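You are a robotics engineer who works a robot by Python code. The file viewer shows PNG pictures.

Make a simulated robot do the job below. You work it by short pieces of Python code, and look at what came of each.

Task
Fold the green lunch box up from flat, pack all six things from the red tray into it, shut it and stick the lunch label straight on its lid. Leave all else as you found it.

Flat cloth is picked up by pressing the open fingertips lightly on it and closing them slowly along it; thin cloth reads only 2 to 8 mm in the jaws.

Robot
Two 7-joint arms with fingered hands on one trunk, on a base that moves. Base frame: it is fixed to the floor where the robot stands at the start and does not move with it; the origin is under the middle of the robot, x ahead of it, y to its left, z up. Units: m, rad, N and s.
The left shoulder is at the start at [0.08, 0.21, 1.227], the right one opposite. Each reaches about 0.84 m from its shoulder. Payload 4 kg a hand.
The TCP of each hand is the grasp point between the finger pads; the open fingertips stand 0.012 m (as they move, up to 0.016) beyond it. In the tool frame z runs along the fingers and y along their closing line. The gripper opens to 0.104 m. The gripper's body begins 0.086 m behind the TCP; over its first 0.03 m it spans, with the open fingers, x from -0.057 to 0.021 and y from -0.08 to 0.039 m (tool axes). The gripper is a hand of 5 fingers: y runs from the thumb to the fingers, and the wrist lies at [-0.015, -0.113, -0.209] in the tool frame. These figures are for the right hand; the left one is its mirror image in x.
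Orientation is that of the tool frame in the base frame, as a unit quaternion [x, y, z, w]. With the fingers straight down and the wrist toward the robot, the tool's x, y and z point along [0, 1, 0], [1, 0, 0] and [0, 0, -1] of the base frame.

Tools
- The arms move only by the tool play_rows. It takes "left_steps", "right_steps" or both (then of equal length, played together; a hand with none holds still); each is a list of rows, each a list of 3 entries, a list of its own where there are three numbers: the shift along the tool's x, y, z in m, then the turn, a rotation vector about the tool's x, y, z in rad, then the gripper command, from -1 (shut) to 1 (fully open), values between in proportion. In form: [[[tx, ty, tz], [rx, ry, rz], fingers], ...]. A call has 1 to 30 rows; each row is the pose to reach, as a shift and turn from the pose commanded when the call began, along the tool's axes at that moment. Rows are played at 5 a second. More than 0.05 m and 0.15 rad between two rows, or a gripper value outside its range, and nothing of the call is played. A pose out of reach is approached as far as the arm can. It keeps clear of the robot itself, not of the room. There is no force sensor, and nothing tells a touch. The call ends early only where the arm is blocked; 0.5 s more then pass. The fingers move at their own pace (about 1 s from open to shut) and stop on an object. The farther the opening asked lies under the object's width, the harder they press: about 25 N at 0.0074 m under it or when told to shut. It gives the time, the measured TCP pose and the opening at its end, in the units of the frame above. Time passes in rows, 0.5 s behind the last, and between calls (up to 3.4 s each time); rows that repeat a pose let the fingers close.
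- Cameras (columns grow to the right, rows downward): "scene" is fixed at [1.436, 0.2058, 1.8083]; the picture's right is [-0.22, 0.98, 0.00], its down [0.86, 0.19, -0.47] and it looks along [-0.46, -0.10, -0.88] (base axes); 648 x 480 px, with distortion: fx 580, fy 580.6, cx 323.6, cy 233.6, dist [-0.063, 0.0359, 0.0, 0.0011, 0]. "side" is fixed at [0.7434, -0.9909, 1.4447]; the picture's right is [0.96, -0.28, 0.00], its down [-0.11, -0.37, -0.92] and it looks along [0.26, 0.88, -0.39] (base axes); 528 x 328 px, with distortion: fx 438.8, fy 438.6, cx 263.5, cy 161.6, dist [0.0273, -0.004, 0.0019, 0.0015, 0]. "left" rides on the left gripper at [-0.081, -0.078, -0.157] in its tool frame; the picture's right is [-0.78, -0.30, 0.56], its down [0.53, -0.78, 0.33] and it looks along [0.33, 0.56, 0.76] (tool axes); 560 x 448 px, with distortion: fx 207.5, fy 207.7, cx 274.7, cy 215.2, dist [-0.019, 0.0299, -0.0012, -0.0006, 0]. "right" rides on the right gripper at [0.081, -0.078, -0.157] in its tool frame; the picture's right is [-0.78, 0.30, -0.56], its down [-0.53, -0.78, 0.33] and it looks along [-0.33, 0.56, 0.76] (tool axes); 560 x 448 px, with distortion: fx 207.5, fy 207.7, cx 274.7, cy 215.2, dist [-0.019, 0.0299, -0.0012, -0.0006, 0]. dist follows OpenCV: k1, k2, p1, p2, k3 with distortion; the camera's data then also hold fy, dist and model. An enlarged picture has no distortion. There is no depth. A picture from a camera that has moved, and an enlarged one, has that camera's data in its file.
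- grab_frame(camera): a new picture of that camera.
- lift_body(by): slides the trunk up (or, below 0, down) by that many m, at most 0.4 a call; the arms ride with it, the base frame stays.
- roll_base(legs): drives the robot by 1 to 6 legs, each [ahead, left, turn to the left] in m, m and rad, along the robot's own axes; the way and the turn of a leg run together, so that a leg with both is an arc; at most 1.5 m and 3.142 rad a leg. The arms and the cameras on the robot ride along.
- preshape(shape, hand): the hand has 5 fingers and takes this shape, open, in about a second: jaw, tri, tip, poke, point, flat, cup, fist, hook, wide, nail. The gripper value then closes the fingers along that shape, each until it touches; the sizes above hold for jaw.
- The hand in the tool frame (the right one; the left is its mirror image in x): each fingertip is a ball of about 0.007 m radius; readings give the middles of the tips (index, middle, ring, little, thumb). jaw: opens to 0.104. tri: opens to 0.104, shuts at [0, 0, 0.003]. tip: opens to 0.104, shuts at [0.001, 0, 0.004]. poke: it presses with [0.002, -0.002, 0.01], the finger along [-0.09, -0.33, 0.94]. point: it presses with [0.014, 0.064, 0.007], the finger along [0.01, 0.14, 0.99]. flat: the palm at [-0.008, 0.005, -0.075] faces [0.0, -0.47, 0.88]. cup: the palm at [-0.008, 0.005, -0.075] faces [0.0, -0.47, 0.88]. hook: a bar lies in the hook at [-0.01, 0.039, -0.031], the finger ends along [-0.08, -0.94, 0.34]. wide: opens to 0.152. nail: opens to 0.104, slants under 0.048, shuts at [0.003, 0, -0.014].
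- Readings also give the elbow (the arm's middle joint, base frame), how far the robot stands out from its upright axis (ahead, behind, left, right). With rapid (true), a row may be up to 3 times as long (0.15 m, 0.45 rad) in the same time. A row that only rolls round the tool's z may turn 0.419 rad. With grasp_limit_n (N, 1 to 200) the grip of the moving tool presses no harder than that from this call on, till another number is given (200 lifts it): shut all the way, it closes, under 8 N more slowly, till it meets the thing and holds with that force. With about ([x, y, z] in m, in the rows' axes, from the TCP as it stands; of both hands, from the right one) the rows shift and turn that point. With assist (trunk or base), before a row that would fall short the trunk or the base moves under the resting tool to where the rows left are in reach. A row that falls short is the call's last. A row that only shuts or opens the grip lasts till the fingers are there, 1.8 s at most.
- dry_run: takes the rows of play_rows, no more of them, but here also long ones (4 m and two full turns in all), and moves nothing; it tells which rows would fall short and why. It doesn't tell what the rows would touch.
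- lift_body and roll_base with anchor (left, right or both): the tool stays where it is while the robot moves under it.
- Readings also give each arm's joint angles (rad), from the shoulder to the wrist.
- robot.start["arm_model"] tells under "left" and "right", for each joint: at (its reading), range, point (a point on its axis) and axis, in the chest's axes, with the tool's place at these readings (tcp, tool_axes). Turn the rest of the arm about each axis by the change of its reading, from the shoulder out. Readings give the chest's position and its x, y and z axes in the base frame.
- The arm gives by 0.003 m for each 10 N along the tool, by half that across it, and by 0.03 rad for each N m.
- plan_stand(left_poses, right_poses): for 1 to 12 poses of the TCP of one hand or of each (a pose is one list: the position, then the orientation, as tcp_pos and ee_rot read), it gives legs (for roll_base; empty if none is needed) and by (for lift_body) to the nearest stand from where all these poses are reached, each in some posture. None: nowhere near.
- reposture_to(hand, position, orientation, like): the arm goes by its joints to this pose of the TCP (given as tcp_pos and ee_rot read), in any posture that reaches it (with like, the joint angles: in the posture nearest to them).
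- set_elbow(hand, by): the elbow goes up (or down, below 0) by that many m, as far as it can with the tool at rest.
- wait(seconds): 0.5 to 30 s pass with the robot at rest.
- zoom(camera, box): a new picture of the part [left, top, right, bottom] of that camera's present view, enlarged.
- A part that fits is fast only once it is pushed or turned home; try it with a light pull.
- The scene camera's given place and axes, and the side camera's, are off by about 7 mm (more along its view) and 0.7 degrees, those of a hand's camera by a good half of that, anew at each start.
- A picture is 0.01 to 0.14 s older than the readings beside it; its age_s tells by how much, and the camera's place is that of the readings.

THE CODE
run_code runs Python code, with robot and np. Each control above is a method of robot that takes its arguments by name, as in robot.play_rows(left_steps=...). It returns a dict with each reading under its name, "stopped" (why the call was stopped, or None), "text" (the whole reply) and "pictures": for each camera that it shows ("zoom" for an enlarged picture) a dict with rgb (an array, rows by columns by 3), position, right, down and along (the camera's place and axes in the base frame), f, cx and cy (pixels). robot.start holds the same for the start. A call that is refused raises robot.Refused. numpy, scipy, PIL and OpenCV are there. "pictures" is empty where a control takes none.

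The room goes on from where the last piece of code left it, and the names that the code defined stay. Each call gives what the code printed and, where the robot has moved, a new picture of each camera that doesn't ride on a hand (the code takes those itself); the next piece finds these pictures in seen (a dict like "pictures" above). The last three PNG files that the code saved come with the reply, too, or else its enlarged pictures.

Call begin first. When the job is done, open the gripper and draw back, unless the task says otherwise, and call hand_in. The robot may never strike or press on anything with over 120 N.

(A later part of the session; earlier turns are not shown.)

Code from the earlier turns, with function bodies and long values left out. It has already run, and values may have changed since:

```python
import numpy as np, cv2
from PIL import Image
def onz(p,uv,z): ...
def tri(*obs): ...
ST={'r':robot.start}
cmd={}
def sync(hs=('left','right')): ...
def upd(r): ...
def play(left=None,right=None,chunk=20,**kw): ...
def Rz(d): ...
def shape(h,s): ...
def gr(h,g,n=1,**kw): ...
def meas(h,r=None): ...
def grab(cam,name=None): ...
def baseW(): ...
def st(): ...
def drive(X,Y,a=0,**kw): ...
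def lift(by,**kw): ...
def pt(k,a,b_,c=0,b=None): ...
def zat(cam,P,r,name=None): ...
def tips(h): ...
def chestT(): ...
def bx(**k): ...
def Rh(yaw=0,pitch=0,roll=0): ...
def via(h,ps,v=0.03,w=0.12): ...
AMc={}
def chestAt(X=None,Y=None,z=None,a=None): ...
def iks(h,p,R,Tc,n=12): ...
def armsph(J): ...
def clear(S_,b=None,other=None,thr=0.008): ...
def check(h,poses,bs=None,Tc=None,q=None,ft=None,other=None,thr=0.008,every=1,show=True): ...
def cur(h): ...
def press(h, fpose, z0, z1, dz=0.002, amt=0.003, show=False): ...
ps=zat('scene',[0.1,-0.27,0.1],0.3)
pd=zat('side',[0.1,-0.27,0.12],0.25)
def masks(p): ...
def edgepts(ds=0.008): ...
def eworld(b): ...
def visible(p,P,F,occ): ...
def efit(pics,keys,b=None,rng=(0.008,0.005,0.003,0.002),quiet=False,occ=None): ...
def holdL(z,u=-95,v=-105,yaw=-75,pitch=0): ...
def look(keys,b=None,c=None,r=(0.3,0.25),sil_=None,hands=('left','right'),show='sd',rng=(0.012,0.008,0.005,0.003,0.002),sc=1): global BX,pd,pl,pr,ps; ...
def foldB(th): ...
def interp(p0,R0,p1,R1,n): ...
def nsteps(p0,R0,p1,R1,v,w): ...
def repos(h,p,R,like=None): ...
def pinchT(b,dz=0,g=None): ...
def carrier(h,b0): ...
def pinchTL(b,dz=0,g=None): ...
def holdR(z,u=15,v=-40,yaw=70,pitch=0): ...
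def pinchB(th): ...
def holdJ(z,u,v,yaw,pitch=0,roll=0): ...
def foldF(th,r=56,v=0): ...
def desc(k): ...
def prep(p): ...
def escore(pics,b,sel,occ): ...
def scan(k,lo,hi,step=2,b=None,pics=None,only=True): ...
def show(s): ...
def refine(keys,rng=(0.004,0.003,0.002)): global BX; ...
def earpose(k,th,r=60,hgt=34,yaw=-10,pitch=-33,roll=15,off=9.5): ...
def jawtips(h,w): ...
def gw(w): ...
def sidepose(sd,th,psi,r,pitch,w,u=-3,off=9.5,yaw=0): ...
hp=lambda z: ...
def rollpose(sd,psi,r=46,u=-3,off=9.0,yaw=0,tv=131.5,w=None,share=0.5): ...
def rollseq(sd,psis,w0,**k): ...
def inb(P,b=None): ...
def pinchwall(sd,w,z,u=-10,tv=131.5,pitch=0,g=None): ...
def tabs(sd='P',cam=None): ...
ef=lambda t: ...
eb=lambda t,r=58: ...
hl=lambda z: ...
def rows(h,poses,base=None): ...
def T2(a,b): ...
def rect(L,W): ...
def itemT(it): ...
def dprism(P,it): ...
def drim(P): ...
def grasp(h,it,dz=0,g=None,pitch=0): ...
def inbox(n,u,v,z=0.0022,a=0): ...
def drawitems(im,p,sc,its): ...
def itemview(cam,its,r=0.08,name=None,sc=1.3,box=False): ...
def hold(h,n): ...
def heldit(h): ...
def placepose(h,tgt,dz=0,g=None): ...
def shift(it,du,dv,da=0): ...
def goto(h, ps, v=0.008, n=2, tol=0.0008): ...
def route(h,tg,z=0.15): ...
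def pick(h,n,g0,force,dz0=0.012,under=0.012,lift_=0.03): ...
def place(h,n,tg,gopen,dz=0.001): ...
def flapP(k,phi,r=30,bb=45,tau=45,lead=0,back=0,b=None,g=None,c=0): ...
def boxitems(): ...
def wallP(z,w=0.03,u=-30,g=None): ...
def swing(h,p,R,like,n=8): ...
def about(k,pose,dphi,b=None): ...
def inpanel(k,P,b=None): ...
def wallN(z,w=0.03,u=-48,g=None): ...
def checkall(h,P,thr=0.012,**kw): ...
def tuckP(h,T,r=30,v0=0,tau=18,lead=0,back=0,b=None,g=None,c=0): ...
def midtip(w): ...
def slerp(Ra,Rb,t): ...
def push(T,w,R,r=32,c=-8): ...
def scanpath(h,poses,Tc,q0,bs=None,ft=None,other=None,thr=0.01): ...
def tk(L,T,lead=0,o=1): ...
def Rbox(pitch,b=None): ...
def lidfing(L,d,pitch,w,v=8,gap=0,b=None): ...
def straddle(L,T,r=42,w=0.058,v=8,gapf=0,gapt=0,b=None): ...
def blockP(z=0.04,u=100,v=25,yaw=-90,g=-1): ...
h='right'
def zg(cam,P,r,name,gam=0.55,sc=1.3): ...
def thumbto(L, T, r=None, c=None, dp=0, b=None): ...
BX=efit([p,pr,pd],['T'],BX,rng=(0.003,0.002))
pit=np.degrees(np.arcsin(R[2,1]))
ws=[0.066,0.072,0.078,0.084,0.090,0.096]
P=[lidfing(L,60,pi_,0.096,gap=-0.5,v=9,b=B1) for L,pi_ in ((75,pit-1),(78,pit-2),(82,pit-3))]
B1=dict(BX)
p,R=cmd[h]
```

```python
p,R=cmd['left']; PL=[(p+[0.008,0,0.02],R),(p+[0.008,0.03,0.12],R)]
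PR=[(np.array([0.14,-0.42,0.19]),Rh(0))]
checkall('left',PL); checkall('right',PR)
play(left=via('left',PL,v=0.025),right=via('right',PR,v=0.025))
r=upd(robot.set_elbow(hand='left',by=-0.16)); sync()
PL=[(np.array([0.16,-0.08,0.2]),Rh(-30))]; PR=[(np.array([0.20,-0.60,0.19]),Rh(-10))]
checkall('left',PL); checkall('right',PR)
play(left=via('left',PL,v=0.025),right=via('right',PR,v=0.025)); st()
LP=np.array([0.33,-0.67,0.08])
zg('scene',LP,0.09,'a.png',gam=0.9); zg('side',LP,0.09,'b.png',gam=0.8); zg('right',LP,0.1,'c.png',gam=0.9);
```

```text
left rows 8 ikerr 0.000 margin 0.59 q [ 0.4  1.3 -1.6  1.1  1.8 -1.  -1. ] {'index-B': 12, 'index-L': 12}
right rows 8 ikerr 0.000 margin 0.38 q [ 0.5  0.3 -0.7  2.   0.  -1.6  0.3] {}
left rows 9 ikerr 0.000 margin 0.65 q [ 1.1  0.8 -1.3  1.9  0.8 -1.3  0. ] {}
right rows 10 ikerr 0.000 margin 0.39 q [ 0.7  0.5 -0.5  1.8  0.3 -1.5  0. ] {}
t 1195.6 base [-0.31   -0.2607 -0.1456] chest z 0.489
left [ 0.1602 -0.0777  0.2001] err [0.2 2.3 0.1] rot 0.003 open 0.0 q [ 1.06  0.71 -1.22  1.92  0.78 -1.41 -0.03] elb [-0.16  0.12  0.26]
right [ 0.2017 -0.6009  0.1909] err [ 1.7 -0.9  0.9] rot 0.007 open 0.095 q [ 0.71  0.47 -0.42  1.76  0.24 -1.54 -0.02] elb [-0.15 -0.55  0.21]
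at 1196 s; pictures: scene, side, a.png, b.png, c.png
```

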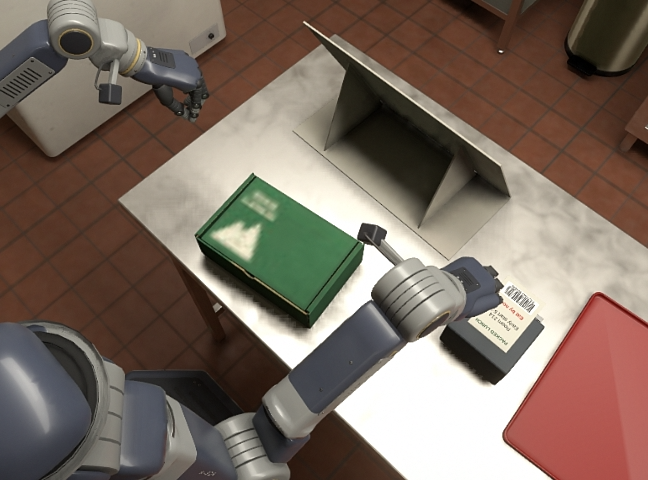

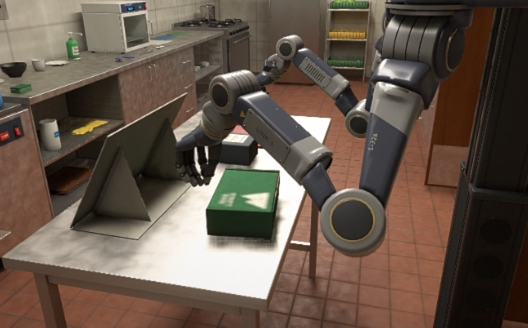

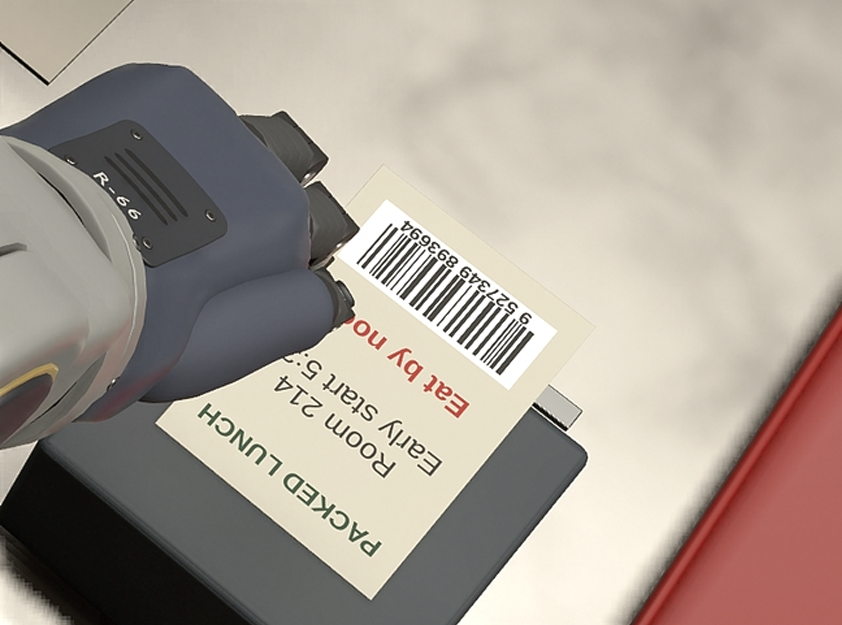

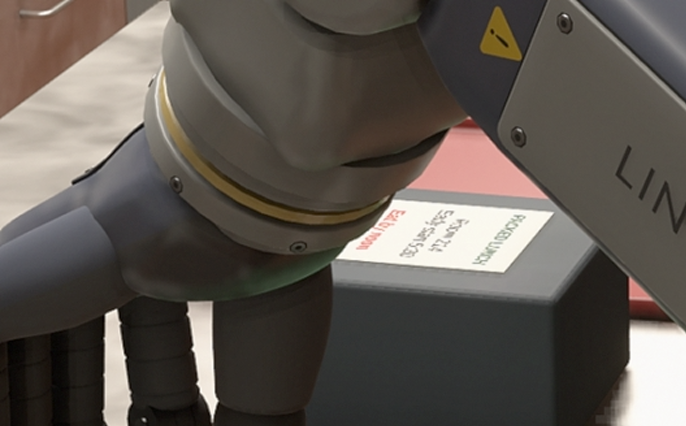

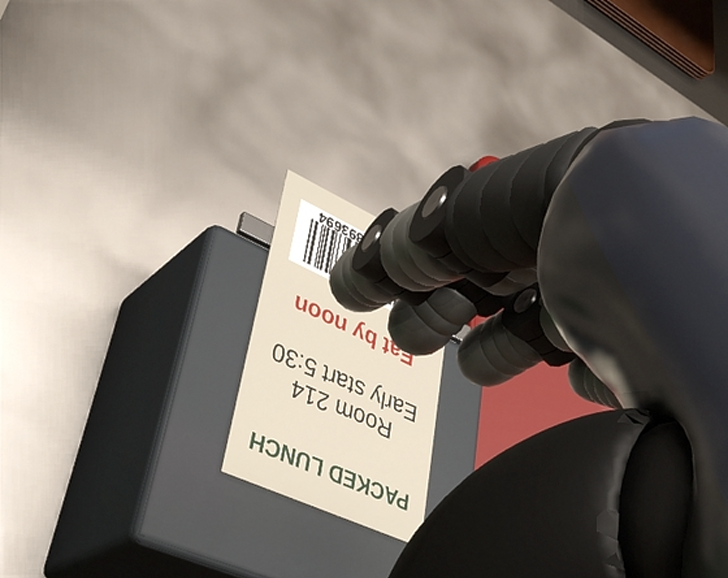

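```python
print(pd['position'],ps['position'])
PL=[(np.array([0.24,0.02,0.2]),Rh(-20))]; PR=[(np.array([0.16,-0.80,0.19]),Rh(-10))]
checkall('left',PL); checkall('right',PR)
play(left=via('left',PL,v=0.03),right=via('right',PR,v=0.03)); st()
pa=zg('scene',LP,0.09,'a.png',gam=0.9); pb=zg('side',LP,0.08,'b.png',gam=0.8); pc=zg('right',LP,0.1,'c.png',gam=0.9);
```

```text
[-0.1634  0.697   0.5902] [-0.139  -0.6823  0.9632]
left rows 7 ikerr 0.000 margin 0.62 q [ 1.   0.9 -1.1  1.6  0.9 -1.3 -0.1] {}
right rows 11 ikerr 0.000 margin 0.48 q [ 1.1  0.7 -0.3  1.4  0.5 -1.5 -0.5] {}
t 1197.6 base [-0.31   -0.2607 -0.1456] chest z 0.49
left [0.2406 0.0207 0.2018] err [0.6 0.7 1.8] rot 0.006 open 0.0 q [ 1.01  0.87 -1.07  1.58  0.88 -1.31 -0.13] elb [-0.13  0.15  0.29]
right [ 0.161  -0.7997  0.1907] err [1.  0.3 0.7] rot 0.006 open 0.095 q [ 1.03  0.68 -0.25  1.39  0.51 -1.49 -0.5 ] elb [-0.15 -0.62  0.25]
at 1198 s; pictures: scene, side, a.png, b.png, c.png
```

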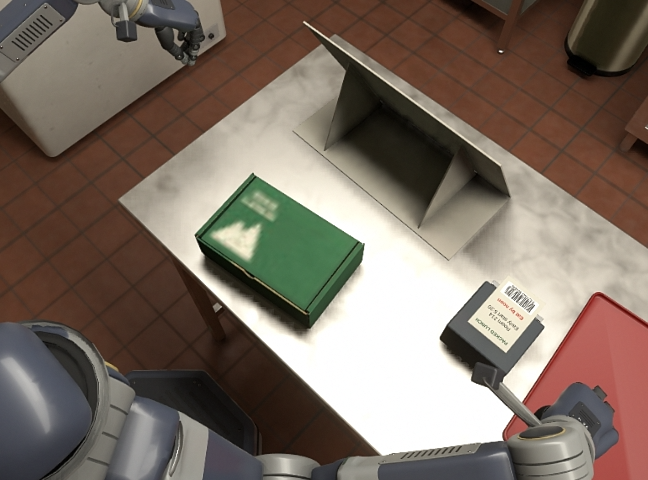

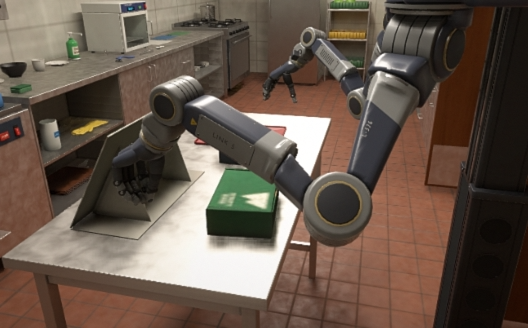

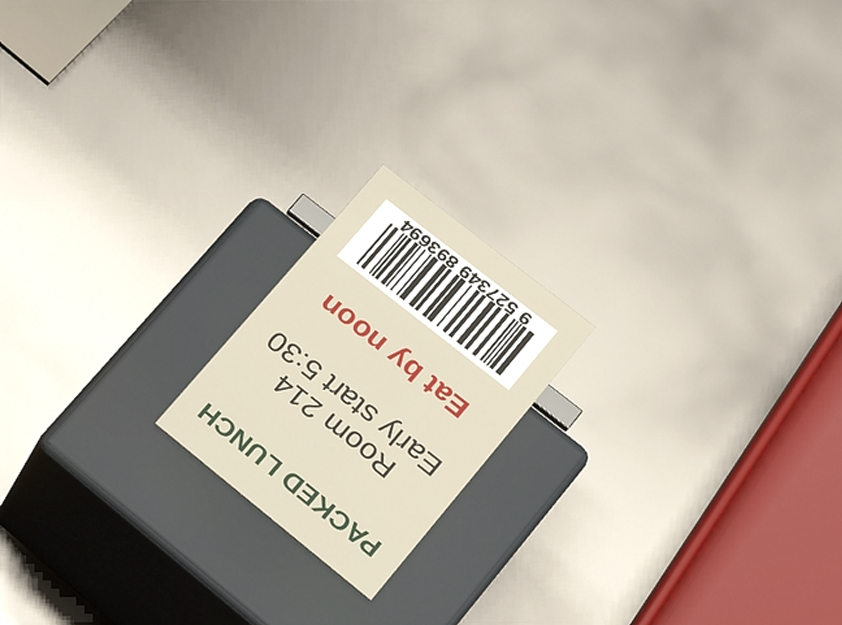

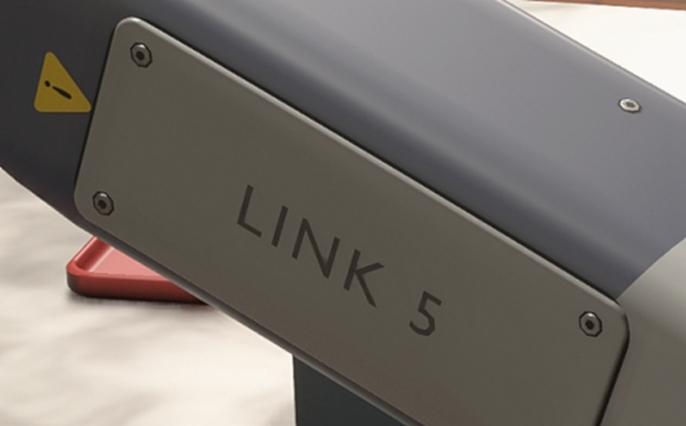

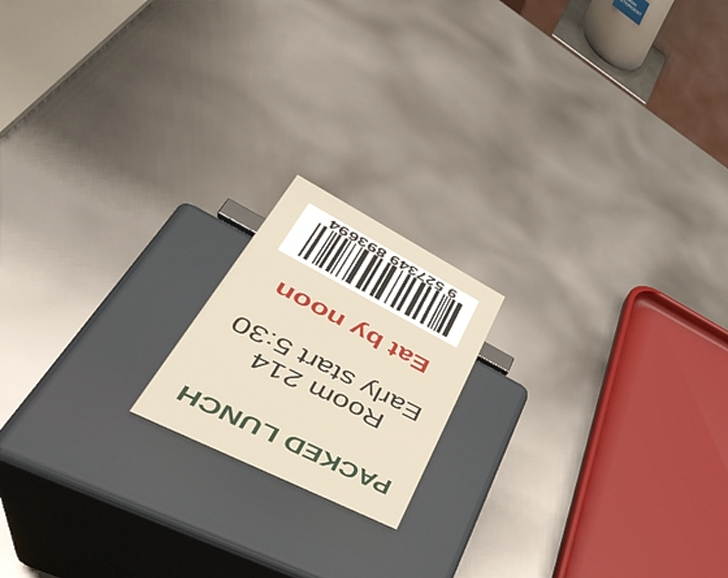

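```python
def us(uv,sc=1.3): return (np.array(uv,float)+.5)/sc-.5
pts={'A':((156,423),(130,411)),'B':((371,599),(397,528)),'C':((595,327),(504,296)),'D':((382,164),(298,175)),'barP':((303,194),(229,198)),'barN':((582,411),(514,358)),'prP':((258,199),(186,204)),'prN':((588,455),(527,388))}
LC={}
for k_,(a,b) in pts.items():
    r=tri((pa,us(a)),(pc,us(b))); LC[k_]=r[0] if isinstance(r,tuple) else r; print(k_,r)
for a,b in ('AB','BC','CD','DA'): print(a,b,np.linalg.norm(LC[a]-LC[b]),(LC[b]-LC[a])/np.linalg.norm(LC[a]-LC[b]))
```

```text
A (array([ 0.2516, -0.6343,  0.0747]), [0.0005, 0.0005])
B (array([ 0.2478, -0.7098,  0.0834]), [0.0005, 0.0005])
C (array([ 0.3629, -0.7094,  0.0783]), [0.0003, 0.0003])
D (array([ 0.3642, -0.634 ,  0.076 ]), [0.0008, 0.0008])
barP (array([ 0.3399, -0.6225,  0.0754]), [0.0007, 0.0007])
barN (array([ 0.3386, -0.7214,  0.0777]), [0.0004, 0.0004])
prP (array([ 0.3307, -0.6136,  0.0729]), [0.0009, 0.0009])
prN (array([ 0.328 , -0.7298,  0.0787]), [0.0002, 0.0002])
A B 0.07619424559102256 [-0.0497 -0.9921  0.1152]
B C 0.1152137103614388 [ 0.999   0.0039 -0.0444]
C D 0.0754572350876716 [ 0.0178  0.9994 -0.0304]
D A 0.11267011170935735 [-0.9999 -0.0024 -0.0121]
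at 1198 s; pictures: none, as the robot has not moved
```

```python
p1=grab('scene'); p2=grab('side')
print(ST['r']['text'][-900:])
ZF=-(1.8083-ps['position'][2]); print('floor z',ZF)
for n,uv in (('freezer near corner',(50,156)),('freezer far corner',(228,38)),('sink leg',(501,51)),('bin left',(568,50)),('bin front',(595,76)),('dish leg',(624,150))):
    print(n,np.round(onz(p1,uv,ZF),2))
for n,uv in (('counter a',(2,255)),('counter b',(112,215)),('counter c',(222,130))):
    print(n,np.round(onz(p2,uv,ZF),2))
```

```text
0.0019, 0.0025]]
left_joint angles: [1.014, 0.866, -1.066, 1.578, 0.88, -1.306, -0.127]
left_elbow: [0.997, -0.5033, 1.1394]
right_tcp_pos: [1.2336, 0.4578, 1.0407]
right_ee_rot: [-0.414, 0.91, -0.002, 0.002]
right_opening: 0.095
right_shape: jaw
right_fingertips: [[0.0063, 0.0557, 0.0043], [-0.0109, 0.0551, 0.0039], [-0.027, 0.0549, -0.0005], [-0.0427, 0.0535, -0.0158], [0.0, -0.0559, 0.0032]]
right_joint angles: [1.026, 0.682, -0.248, 1.393, 0.508, -1.494, -0.504]
right_elbow: [1.4066, 0.1483, 1.0954]
left joints allow a turn about the tool's z of: [2.094, -3.142]
right joints allow a turn about the tool's z of: [2.793, -1.571]
trunk travel left (down, up): [-0.715, 0.125]
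robot x, y, heading: [1.3597, -0.2468, 2.598]
stands out: [0.602, 0.27, 0.478, 0.605]
chest position: [1.3586, -0.246, 1.34]
chest axes: [[-0.8571, 0.5151, -0.0025], [-0.5151, -0.8571, 0.0002], [-0.002, 0.0015, 1.0]]
floor z -0.8450519873794178
freezer near corner [ 0.07  0.98 -0.85]
freezer far corner [ 0.97  0.95 -0.85]
sink leg [ 1.73  0.05 -0.85]
bin left [ 1.95 -0.15 -0.85]
bin front [ 1.9  -0.32 -0.85]
dish leg [ 1.64 -0.6  -0.85]
counter a [ 1.78 -0.96 -0.85]
counter b [ 1.43 -1.5  -0.85]
counter c [ 1.31 -3.32 -0.85]
at 1198 s; pictures: none, as the robot has not moved
```

```python
b=baseW()
PL=[(np.array([b[0]+0.40,b[1]+0.22,0.21]),Rh(0))]; PR=[(np.array([b[0]+0.41,b[1]-0.34,0.21]),Rh(0)),(np.array([b[0]+0.40,b[1]-0.22,0.21]),Rh(0))]
checkall('left',PL); checkall('right',PR)
play(left=via('left',PL,v=0.03),right=via('right',PR,v=0.03))
lift(0.10); shape('right','tri'); print(ST['r']['right_fingertips'])
drive(-0.33,0.478); st()
```

```text
left rows 9 ikerr 0.000 margin 0.31 q [ 1.4  0.5 -1.4  2.3  0.4 -1.6  0.4] {}
right rows 18 ikerr 0.000 margin 0.28 q [ 0.8  0.1 -0.7  2.3  0.1 -1.7  0. ] {}
[[0.0078, 0.0543, 0.0044], [-0.0088, 0.059, 0.0042], [-0.0249, -0.0073, -0.0524], [-0.0368, -0.0079, -0.0557], [-0.0001, -0.0594, 0.0022]]
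base [-0.3315  0.4769 -0.031 ] [0.479, 0.27, 0.409, 0.302]
t 1207.7 base [-0.3315  0.4769 -0.031 ] chest z 0.591
left [0.0677 0.7012 0.3113] err [0. 0. 0.] rot 0.0 open 0.0 q [ 1.36  0.46 -1.41  2.26  0.34 -1.64  0.34] elb [-0.24  0.82  0.32]
right [0.0697 0.2582 0.311 ] err [0. 0. 0.] rot 0.0 open 0.0978 q [ 0.7   0.14 -0.62  2.26  0.12 -1.73  0.  ] elb [-0.24  0.24  0.29]
at 1208 s; pictures: scene, side
```

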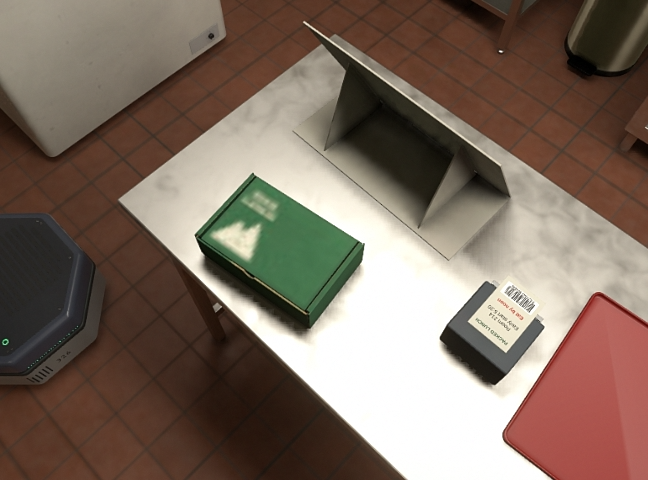

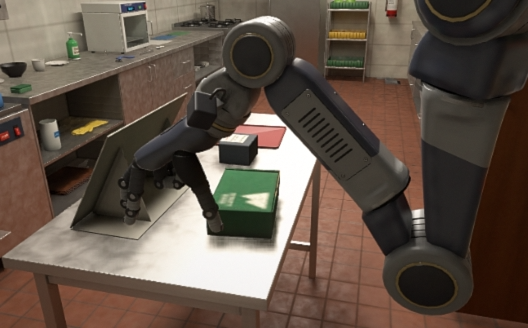

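```python
r=drive(1.03,0.45)
r=upd(robot.roll_base(legs=[[0.0,0.0,-1.5708],[0.35,0.0,-1.5708*0]])); sync(); print(baseW(), r['stopped'])
r=upd(robot.roll_base(legs=[[0.0,0.0,-1.5708]])); sync(); print(baseW(), r['stopped']); st()
pa=zg('scene',LP,0.09,'a.png',gam=0.9); pb=zg('side',LP,0.08,'b.png',gam=0.8); grab('left','c.png');
```

```text
base [1.0278 0.4648 1.1722] [0.478, 0.27, 0.409, 0.301]
[  1.0248   0.1167 -90.4437] None
[  1.0225   0.1138 179.7738] None
t 1228.2 base [  1.0225   0.1138 179.7738] chest z 0.59
left [ 0.6206 -0.104   0.3119] err [0. 0. 0.] rot 0.0 open 0.0 q [ 1.36  0.46 -1.41  2.26  0.34 -1.64  0.34] elb [ 0.94 -0.23  0.32]
right [0.6223 0.337  0.3098] err [0. 0. 0.] rot 0.0 open 0.0978 q [ 0.71  0.14 -0.62  2.26  0.12 -1.73  0.  ] elb [0.93 0.35 0.29]
at 1229 s; pictures: scene, side, a.png, b.png, c.png
```

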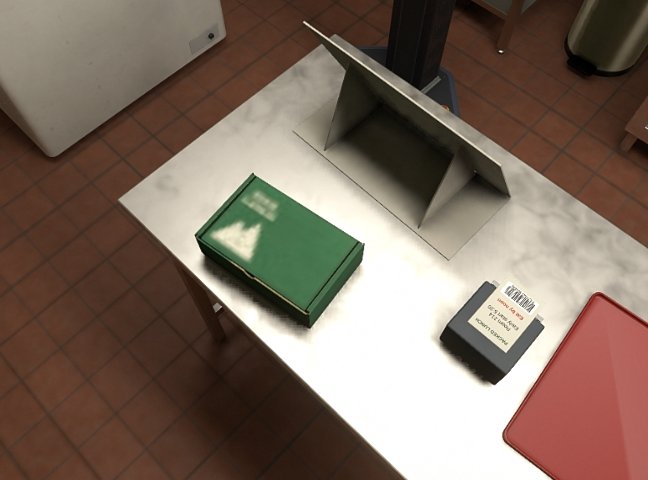

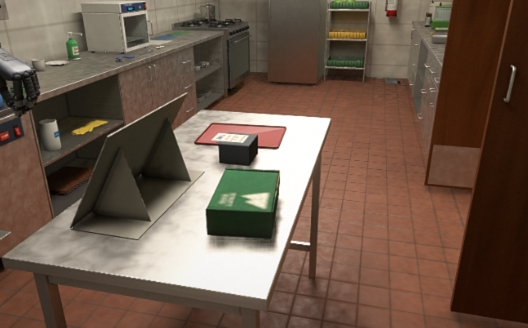

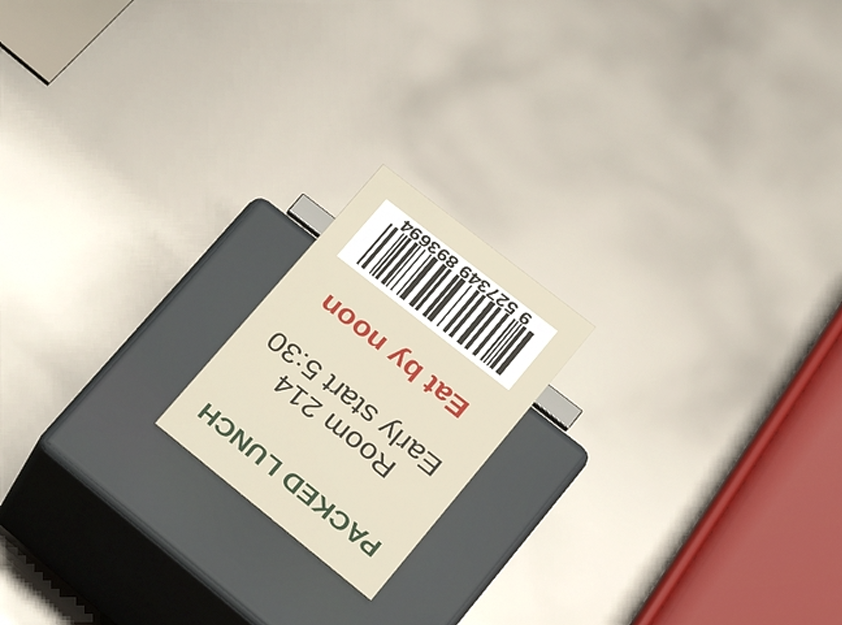

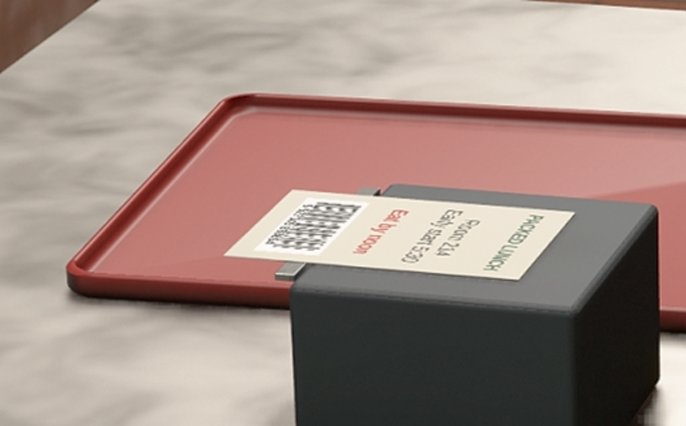

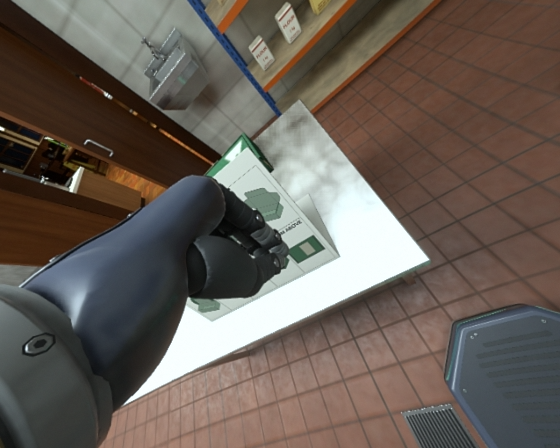

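```python
pts={'A':((156,423),(519,279)),'B':((371,599),(574,212)),'C':((595,327),(291,190)),'D':((382,164),(224,256)),'barP':((303,194),(276,274))}
for k_,(a,b) in pts.items():
    r=tri((pa,us(a)),(pb,us(b))); LC[k_]=r[0]; print(k_,r)
for a,b in ('AB','BC','CD','DA'): print(a,b,np.linalg.norm(LC[a]-LC[b]),(LC[b]-LC[a])/np.linalg.norm(LC[a]-LC[b]))
drive(1.08,-0.62,180)
CP=np.array([0.48,-0.32,0.13])
p=zat('right',CP,0.22); Image.fromarray(cv2.resize(p['rgb'],None,fx=1.6,fy=1.6,interpolation=cv2.INTER_CUBIC)).save('a.png'); grab('right','b.png'); st()
```

```text
A (array([ 0.2508, -0.6341,  0.0752]), [0.0001, 0.0001])
B (array([ 0.2515, -0.7096,  0.0751]), [0.0001, 0.0001])
C (array([ 0.3653, -0.7091,  0.0748]), [0.0003, 0.0003])
D (array([ 0.3646, -0.6332,  0.0747]), [0.0, 0.0])
barP (array([ 0.3402, -0.6218,  0.0738]), [0.0001, 0.0001])
A B 0.07550237979480444 [ 0.0094 -1.     -0.0017]
B C 0.11376858256980087 [ 1.      0.0039 -0.003 ]
C D 0.07591214064475946 [-0.0088  1.     -0.0016]
D A 0.11381108349051675 [-1.     -0.0075  0.0052]
base [   1.0827   -0.6116 -179.7105] [0.478, 0.27, 0.41, 0.3]
t 1236.2 base [   1.0827   -0.6116 -179.7105] chest z 0.59
left [ 0.682  -0.8319  0.3121] err [0. 0. 0.] rot 0.0 open 0.0 q [ 1.36  0.46 -1.41  2.26  0.34 -1.64  0.34] elb [ 0.99 -0.95  0.32]
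right [ 0.6816 -0.3901  0.3107] err [0. 0. 0.] rot 0.0 open 0.0978 q [ 0.71  0.14 -0.62  2.26  0.12 -1.73 -0.  ] elb [ 0.99 -0.37  0.29]
at 1237 s; pictures: scene, side, a.png, b.png
```

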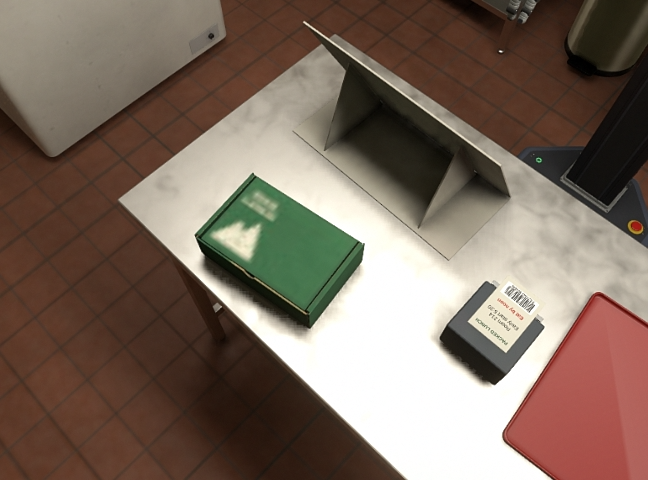

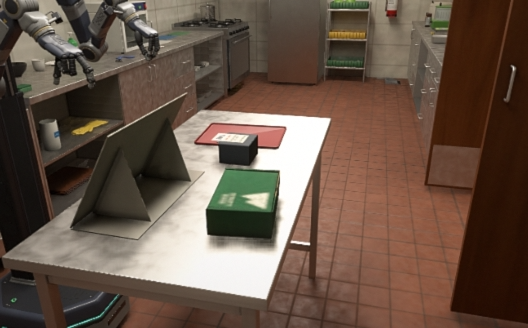

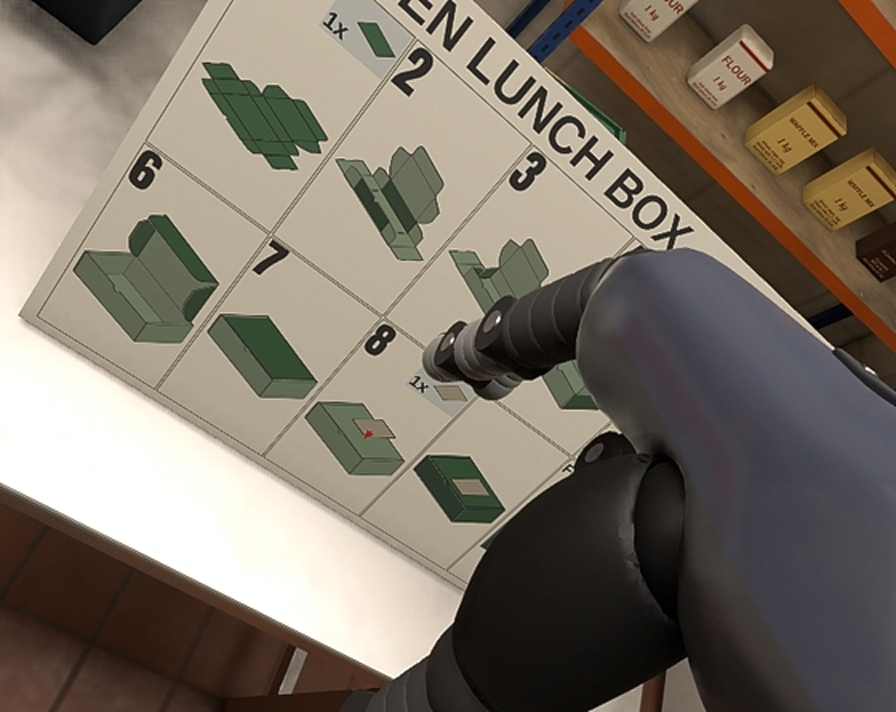

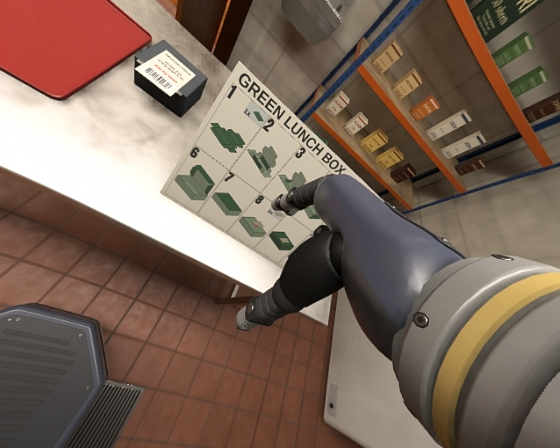

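```python
st()
print(LC)
```

```text
t 1236.2 base [   1.0827   -0.6116 -179.7105] chest z 0.59
left [ 0.682  -0.8319  0.3121] err [0. 0. 0.] rot 0.0 open 0.0 q [ 1.36  0.46 -1.41  2.26  0.34 -1.64  0.34] elb [ 0.99 -0.95  0.32]
right [ 0.6816 -0.3901  0.3107] err [0. 0. 0.] rot 0.0 open 0.0978 q [ 0.71  0.14 -0.62  2.26  0.12 -1.73 -0.  ] elb [ 0.99 -0.37  0.29]
{'A': array([ 0.2508, -0.6341,  0.0752]), 'B': array([ 0.2515, -0.7096,  0.0751]), 'C': array([ 0.3653, -0.7091,  0.0748]), 'D': array([ 0.3646, -0.6332,  0.0747]), 'barP': array([ 0.3402, -0.6218,  0.0738]), 'barN': array([ 0.3386, -0.7214,  0.0777]), 'prP': array([ 0.3307, -0.6136,  0.0729]), 'prN': array([ 0.328 , -0.7298,  0.0787])}
at 1237 s; pictures: none, as the robot has not moved
```

```python
Pl=np.array([0.32,-0.67,0.075])
p1=zg('scene',Pl,0.12,'a.png',gam=0.7)
p2=zg('side',Pl,0.12,'b.png',gam=0.7)
p3=grab('right','c.png')
print(ST['r']['text'][:2500])
```

```text
time_s: 1236.2
left_tcp_pos: [0.8036, 0.7537, 1.1621]
left_ee_rot: [0.87, 0.492, -0.002, 0.001]
left_opening: 0.0
left_shape: jaw
left_fingertips: [[-0.0061, 0.0044, 0.0051], [0.011, 0.0037, 0.0034], [0.0262, 0.0039, 0.0], [0.0428, 0.006, -0.0129], [0.0012, -0.0019, 0.0025]]
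left_joint angles: [1.356, 0.463, -1.408, 2.264, 0.344, -1.642, 0.339]
left_elbow: [0.5986, 1.0187, 1.1688]
right_tcp_pos: [0.5764, 0.3748, 1.1607]
right_ee_rot: [0.871, 0.492, -0.002, 0.001]
right_opening: 0.0978
right_shape: tri
right_fingertips: [[0.0078, 0.0543, 0.0044], [-0.0088, 0.059, 0.0042], [-0.0249, -0.0072, -0.055], [-0.0362, -0.0086, -0.0622], [-0.0001, -0.0594, 0.0022]]
right_joint angles: [0.707, 0.143, -0.62, 2.26, 0.119, -1.728, -0.003]
right_elbow: [0.3015, 0.5212, 1.1427]
trunk travel left (down, up): [-0.815, 0.025]
robot x, y, heading: [0.3466, 0.7713, -0.536]
stands out: [0.478, 0.27, 0.41, 0.3]
chest position: [0.3468, 0.7696, 1.44]
chest axes: [[0.8581, -0.5135, -0.0012], [0.5135, 0.8581, -0.0006], [0.0013, -0.0001, 1.0]]
at 1240 s; pictures: a.png, b.png, c.png
```

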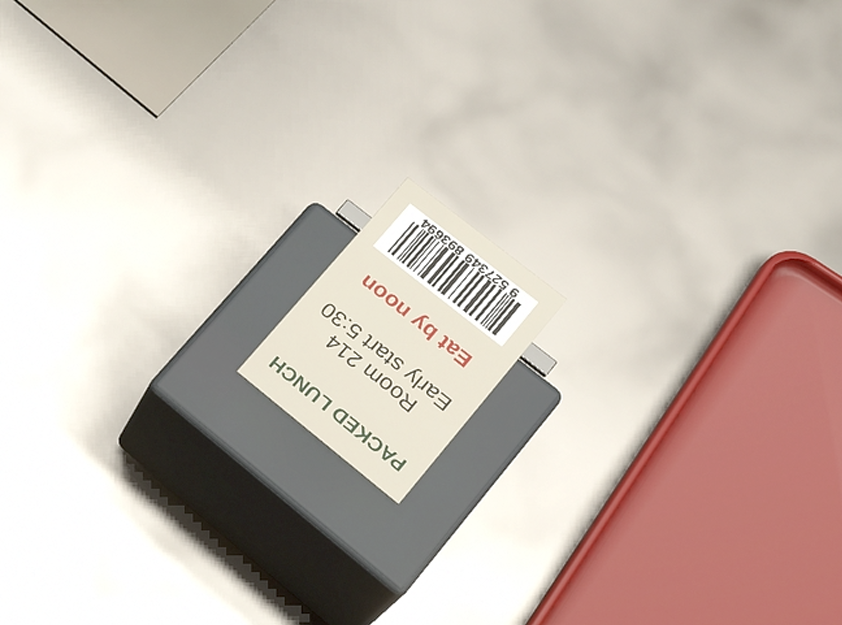

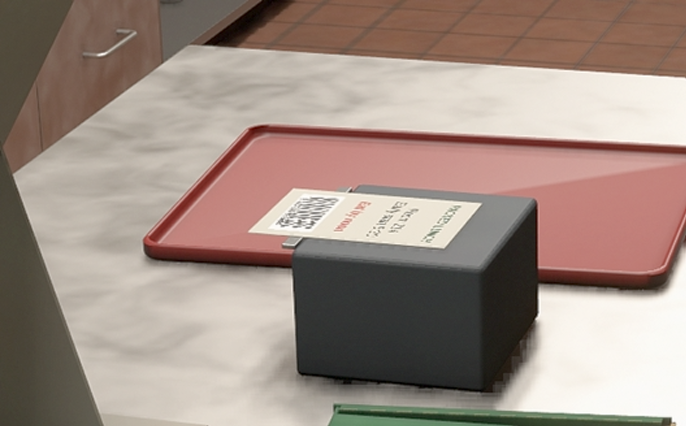

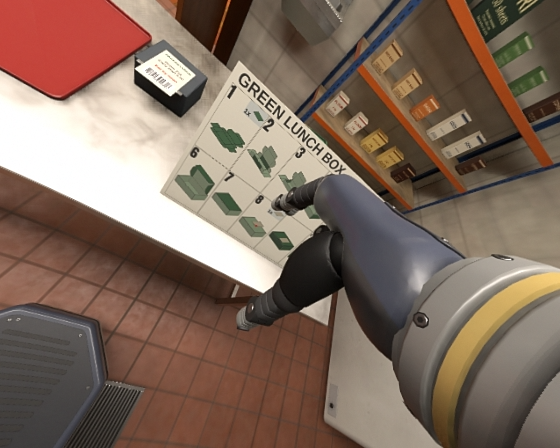

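```python
print(np.round(AMc['right'][3],2))
Pp=np.array([0.352,-0.6712,0.076])
for nm,R in [('thumb under 62',Rh(180,62)),('palm up 90',Rh(180,90)@Rz(180)),('palm up 75',Rh(180,75)@Rz(180))]:
    print(nm,np.round(R,2).tolist())
    for (X,Y,z) in [(1.03,-0.86,0.45),(1.03,-0.86,0.59),(1.03,-0.76,0.5),(1.03,-0.66,0.5),(1.10,-0.76,0.5)]:
        Tc=chestAt(X,Y,z,180)
        o=sorted(iks('right',Pp,R,Tc,n=16),key=lambda t:-t[0])
        print('  ',(X,Y,z),[(m,np.round(q,1).tolist(),np.round(e,2).tolist()) for m,q,e in o[:2]])
print(chestT(), AMc['right'][0][:2])
```

```text
[[-1.87  1.87]
 [-1.15  2.16]
 [-2.57  2.57]
 [ 0.03  2.57]
 [-2.86  2.86]
 [-2.01  2.01]
 [-3.    3.  ]]
thumb under 62 [[-0.0, -0.47, -0.88], [-1.0, 0.0, 0.0], [0.0, 0.88, -0.47]]
   (1.03, -0.86, 0.45) [(0.87, [-0.1, 0.3, 0.1, 0.9, -0.1, 0.5, 0.0], [0.88, -0.66, 0.16]), (0.87, [0.1, 0.3, -0.1, 0.9, 0.1, 0.5, -0.1], [0.88, -0.64, 0.16])]
   (1.03, -0.86, 0.59) []
   (1.03, -0.76, 0.5) [(0.48, [-0.5, 0.5, 0.6, 0.5, -0.1, 0.8, -0.2], [0.85, -0.62, 0.23]), (0.48, [-0.1, 0.5, -0.6, 0.5, 0.9, 0.9, -0.4], [0.82, -0.55, 0.23])]
   (1.03, -0.66, 0.5) [(0.09, [-0.4, 0.7, -1.0, 0.1, -1.5, -1.1, 2.7], [0.77, -0.52, 0.27]), (0.09, [-0.6, 0.7, 0.7, 0.1, -0.1, 1.0, -0.4], [0.8, -0.56, 0.27])]
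   (1.1, -0.76, 0.5) []
palm up 90 [[0.0, 0.0, -1.0], [1.0, 0.0, 0.0], [0.0, -1.0, -0.0]]
   (1.03, -0.86, 0.45) [(0.84, [0.6, 0.9, -1.7, 1.2, 0.1, -0.7, -1.8], [0.77, -0.49, 0.28]), (0.58, [0.6, 0.6, -1.1, 1.2, -0.0, -0.7, -2.4], [0.83, -0.55, 0.2])]
   (1.03, -0.86, 0.59) [(0.56, [-0.4, 0.6, 1.0, 0.6, 0.3, -0.1, 2.3], [0.82, -0.73, 0.33]), (0.56, [0.3, 0.7, -1.3, 0.6, -0.5, -0.3, -1.6], [0.79, -0.57, 0.35])]
   (1.03, -0.76, 0.5) [(0.9, [0.2, 0.7, -1.3, 0.9, -0.2, -0.7, -1.8], [0.77, -0.48, 0.27]), (0.9, [0.2, 0.7, -1.2, 0.9, -0.3, -0.7, -1.9], [0.78, -0.49, 0.26])]
   (1.03, -0.66, 0.5) [(0.64, [-0.2, 0.8, -1.0, 0.7, -0.3, -0.8, -1.7], [0.75, -0.47, 0.28]), (0.64, [-0.9, 1.0, 1.8, 0.7, 1.0, 0.2, 0.9], [0.82, -0.67, 0.34])]
   (1.1, -0.76, 0.5) [(0.45, [-0.5, 1.1, 2.1, 0.5, -1.1, 0.0, 2.4], [0.8, -0.7, 0.37]), (0.45, [-0.5, 1.1, 2.1, 0.5, -1.1, 0.0, 2.4], [0.8, -0.7, 0.37])]
palm up 75 [[0.0, 0.26, -0.97], [1.0, 0.0, 0.0], [0.0, -0.97, -0.26]]
   (1.03, -0.86, 0.45) [(0.59, [0.5, 1.3, -2.0, 1.2, 0.8, -0.7, -2.0], [0.71, -0.49, 0.37]), (0.32, [0.4, 0.7, -0.9, 1.2, 0.2, -1.0, -2.7], [0.8, -0.57, 0.21])]
   (1.03, -0.86, 0.59) [(0.59, [0.3, 1.0, -2.0, 0.7, 0.6, -0.4, -1.9], [0.72, -0.56, 0.43]), (0.4, [0.2, 0.6, -0.9, 0.7, 0.2, -0.5, -2.6], [0.79, -0.59, 0.34])]
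   (1.03, -0.76, 0.5) [(0.89, [0.2, 1.0, -1.6, 0.9, 0.5, -0.8, -2.0], [0.71, -0.47, 0.34]), (0.74, [0.2, 0.8, -1.1, 0.9, 0.2, -0.9, -2.3], [0.75, -0.5, 0.28])]
   (1.03, -0.66, 0.5) [(0.63, [-0.1, 1.0, -1.3, 0.7, 0.4, -0.9, -2.0], [0.71, -0.46, 0.32]), (0.63, [-0.4, 0.8, -0.3, 0.7, -0.3, -0.9, -2.4], [0.77, -0.52, 0.27])]
   (1.1, -0.76, 0.5) [(0.39, [-0.0, 1.1, -1.7, 0.4, -2.2, 0.6, 0.9], [0.75, -0.54, 0.37]), (0.39, [-0.0, 1.1, -1.6, 0.4, 0.9, -0.6, -2.3], [0.75, -0.54, 0.37])]
[[-1.      0.0018 -0.0012  1.0817]
 [-0.0018 -1.     -0.0006 -0.6102]
 [-0.0012 -0.0006  1.      0.59  ]
 [ 0.      0.      0.      1.    ]] [[ 0.0768 -0.2096  0.0704]
 [ 0.077  -0.2096  0.0004]]
at 1240 s; pictures: none, as the robot has not moved
```

```python
def RU(yaw,pitch=90,roll=0): return Rh(yaw,pitch)@Rz(180+roll)
for (X,Y,z) in [(1.03,-0.58,0.5),(1.03,-0.53,0.5),(1.0,-0.53,0.55),(1.0,-0.58,0.55)]:
    Tc=chestAt(X,Y,z,180)
    for P_,R in [(Pp,RU(180)),(Pp+[0.12,-0.05,0.15],RU(180))]:
        o=sorted(iks('left',P_,R,Tc,n=16),key=lambda t:-t[0])
        print('  ',(X,Y,z),[(m,np.round(q,1).tolist(),np.round(e,2).tolist()) for m,q,e in o[:2]])
```

```text
   (1.03, -0.58, 0.5) [(0.9, [0.3, 0.7, -1.4, 0.9, -0.2, -0.7, -1.8], [0.77, -0.86, 0.27]), (0.9, [0.2, 0.7, -1.2, 0.9, -0.3, -0.7, -1.9], [0.78, -0.85, 0.26])]
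   (1.03, -0.58, 0.5) [(0.71, [0.9, 0.8, -1.7, 1.9, -0.0, -1.2, -2.1], [0.83, -0.96, 0.28]), (0.33, [0.6, 0.2, -1.0, 1.9, -0.2, -1.1, -2.7], [0.92, -0.83, 0.2])]
   (1.03, -0.53, 0.5) [(0.97, [0.4, 0.8, -1.5, 1.0, -0.1, -0.7, -1.8], [0.77, -0.85, 0.28]), (0.77, [0.3, 0.5, -1.0, 1.0, -0.3, -0.6, -2.2], [0.82, -0.8, 0.24])]
   (1.03, -0.53, 0.5) [(0.67, [1.0, 0.9, -1.8, 1.9, 0.1, -1.1, -2.0], [0.84, -0.96, 0.33]), (0.23, [-0.9, 1.7, 2.3, 1.9, -0.1, -0.8, 1.1], [0.77, -0.5, 0.54])]
   (1.0, -0.53, 0.55) [(0.9, [0.4, 0.6, -1.4, 0.9, -0.4, -0.6, -1.8], [0.78, -0.83, 0.3]), (0.9, [0.3, 0.4, -0.9, 0.9, -0.5, -0.5, -2.1], [0.82, -0.79, 0.27])]
   (1.0, -0.53, 0.55) [(0.56, [1.2, 0.8, -2.0, 1.9, -0.1, -1.0, -2.0], [0.86, -0.95, 0.35]), (0.31, [-1.4, -0.2, 1.1, 1.9, -0.2, -0.9, -2.7], [0.95, -0.81, 0.26])]
   (1.0, -0.58, 0.55) [(0.83, [0.2, 0.6, -1.2, 0.9, -0.4, -0.6, -1.7], [0.77, -0.84, 0.3]), (0.83, [0.2, 0.6, -1.2, 0.9, -0.4, -0.6, -1.8], [0.78, -0.84, 0.29])]
   (1.0, -0.58, 0.55) [(0.69, [1.1, 0.6, -1.9, 1.8, -0.2, -1.1, -2.1], [0.86, -0.95, 0.3]), (0.31, [-1.0, -0.1, 0.6, 1.8, -0.3, -0.9, -2.7], [0.95, -0.81, 0.25])]
at 1240 s; pictures: none, as the robot has not moved
```

```python
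drive(1.03,-0.55,180)
shape('left','tri'); print(gr('left',gw(0.03),2))
st()
QU=[0.9,0.8,-1.7,1.8,0.0,-1.1,-2.0]
q1=swing('left',np.array([0.52,-0.74,0.27]),RU(180,85),QU,n=10)
```

```text
base [  1.0258  -0.5477 179.6592] [0.482, 0.27, 0.409, 0.3]
(0.0285, [[-0.0088, 0.0224, 0.0041], [0.0087, 0.0221, 0.0038], [0.0254, -0.0072, -0.0553], [0.0358, -0.0077, -0.0618], [0.0002, -0.0226, 0.0026]])
t 1247.5 base [  1.026   -0.5479 179.7738] chest z 0.591
left [ 0.6281 -0.7657  0.3099] err [3.7 0.3 0. ] rot 0.004 open 0.0285 q [ 1.35  0.46 -1.42  2.27  0.33 -1.65  0.34] elb [ 0.94 -0.89  0.32]
right [ 0.6279 -0.3263  0.311 ] err [ 3.2 -1.8  0.7] rot 0.005 open 0.0978 q [ 0.71  0.14 -0.61  2.26  0.13 -1.73 -0.01] elb [ 0.94 -0.31  0.29]
[ 1.22  0.8  -1.99  1.97 -0.02 -1.11 -2.04] 1.5145691305995067e-05
[ 0.63 -0.77  0.31] elb [ 0.94 -0.89  0.32] {}
[ 0.62 -0.77  0.3 ] elb [ 0.93 -0.9   0.33] {}
[ 0.61 -0.78  0.3 ] elb [ 0.93 -0.91  0.33] {}
[ 0.59 -0.79  0.29] elb [ 0.92 -0.92  0.34] {}
[ 0.58 -0.79  0.29] elb [ 0.92 -0.93  0.35] {}
[ 0.56 -0.79  0.29] elb [ 0.91 -0.94  0.35] {}
[ 0.55 -0.78  0.29] elb [ 0.91 -0.95  0.36] {}
[ 0.54 -0.77  0.28] elb [ 0.9  -0.96  0.37] {}
[ 0.53 -0.76  0.28] elb [ 0.9  -0.96  0.38] {}
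[ 0.52 -0.74  0.27] elb [ 0.89 -0.97  0.39] {}
at 1248 s; pictures: scene, side
```

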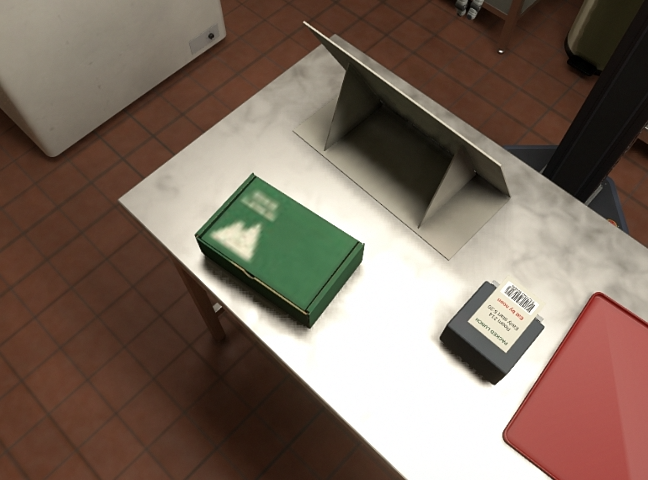

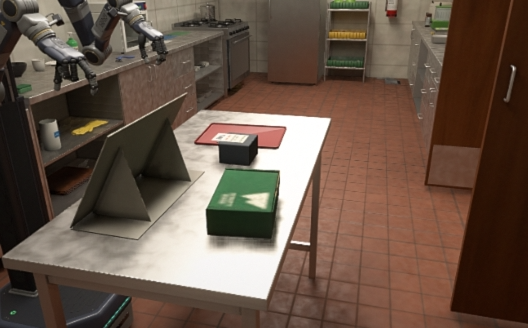

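```python
r=repos('left',np.array([0.52,-0.74,0.27]),RU(180,85),q1); print(r['stopped']); st()
lift(-0.06); st()
pl=grab('left','c.png')
```

```text
None
t 1252.6 base [  1.026   -0.5479 179.7738] chest z 0.591
left [ 0.5191 -0.7404  0.2696] err [0. 0. 0.] rot 0.0 open 0.0285 q [ 1.2   0.84 -2.01  1.98 -0.01 -1.11 -1.99] elb [ 0.88 -0.98  0.39]
right [ 0.6277 -0.3263  0.3111] err [0. 0. 0.] rot 0.0 open 0.0978 q [ 0.71  0.14 -0.61  2.26  0.13 -1.73 -0.01] elb [ 0.94 -0.31  0.29]
t 1254.0 base [  1.026   -0.5478 179.7738] chest z 0.53
left [ 0.52   -0.7393  0.2107] err [0. 0. 0.] rot 0.0 open 0.0285 q [ 1.2   0.84 -2.01  1.98 -0.01 -1.12 -1.99] elb [ 0.88 -0.97  0.34]
right [ 0.6286 -0.3248  0.2512] err [0. 0. 0.] rot 0.0 open 0.0978 q [ 0.7   0.14 -0.6   2.26  0.12 -1.73 -0.01] elb [ 0.94 -0.31  0.23]
at 1254 s; pictures: scene, side, c.png
```

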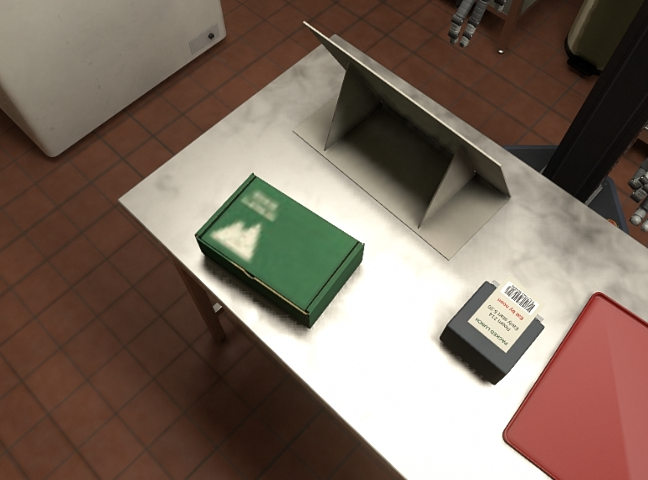

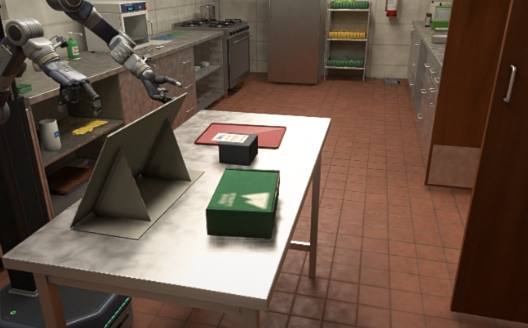

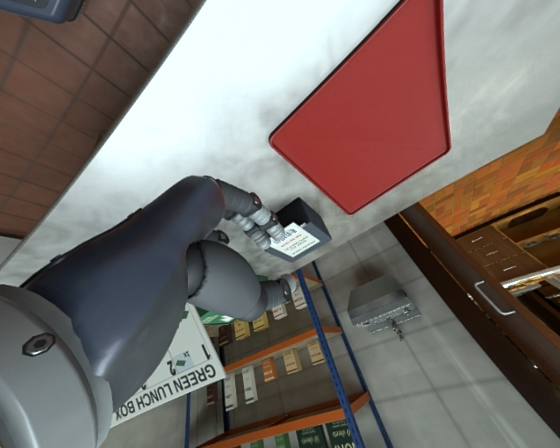

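```python
RL=RU(180.4,90)
P=[(np.array([0.44,-0.6715,0.13]),RL),(np.array([0.42,-0.6715,0.078]),RL),(np.array([0.39,-0.6715,0.076]),RL)]
checkall('left',P,thr=0.03,other=cur('right'))
play(left=via('left',P[:2],v=0.02)); print(goto('left',P[2])); st()
Pl=np.array([0.37,-0.67,0.075])
ps=zg('scene',Pl,0.08,'a.png',gam=0.7)
pd=zg('side',Pl,0.09,'b.png',gam=0.7)
pl=zg('left',Pl,0.07,'c.png',gam=0.7)
```

```text
left rows 12 ikerr 0.000 margin 0.58 q [ 0.5  0.7 -1.6  1.1 -0.3 -0.7 -1.7] {'middle-table': 20, 'index-printer': 8, 'middle-printer': 8, 'thumb-printer': 14}
[-0.0002  0.0002  0.0016]
t 1261.1 base [  1.026   -0.5479 179.7738] chest z 0.53
left [ 0.3898 -0.6713  0.0776] err [-0.5 -0.6  0.4] rot 0.004 open 0.0285 q [ 0.49  0.68 -1.61  1.07 -0.3  -0.72 -1.67] elb [ 0.79 -0.86  0.3 ]
right [ 0.6286 -0.3249  0.2507] err [ 0.1 -0.1 -0.5] rot 0.003 open 0.0978 q [ 0.7   0.14 -0.61  2.27  0.12 -1.73 -0.01] elb [ 0.94 -0.31  0.23]
at 1262 s; pictures: scene, side, a.png, b.png, c.png
```

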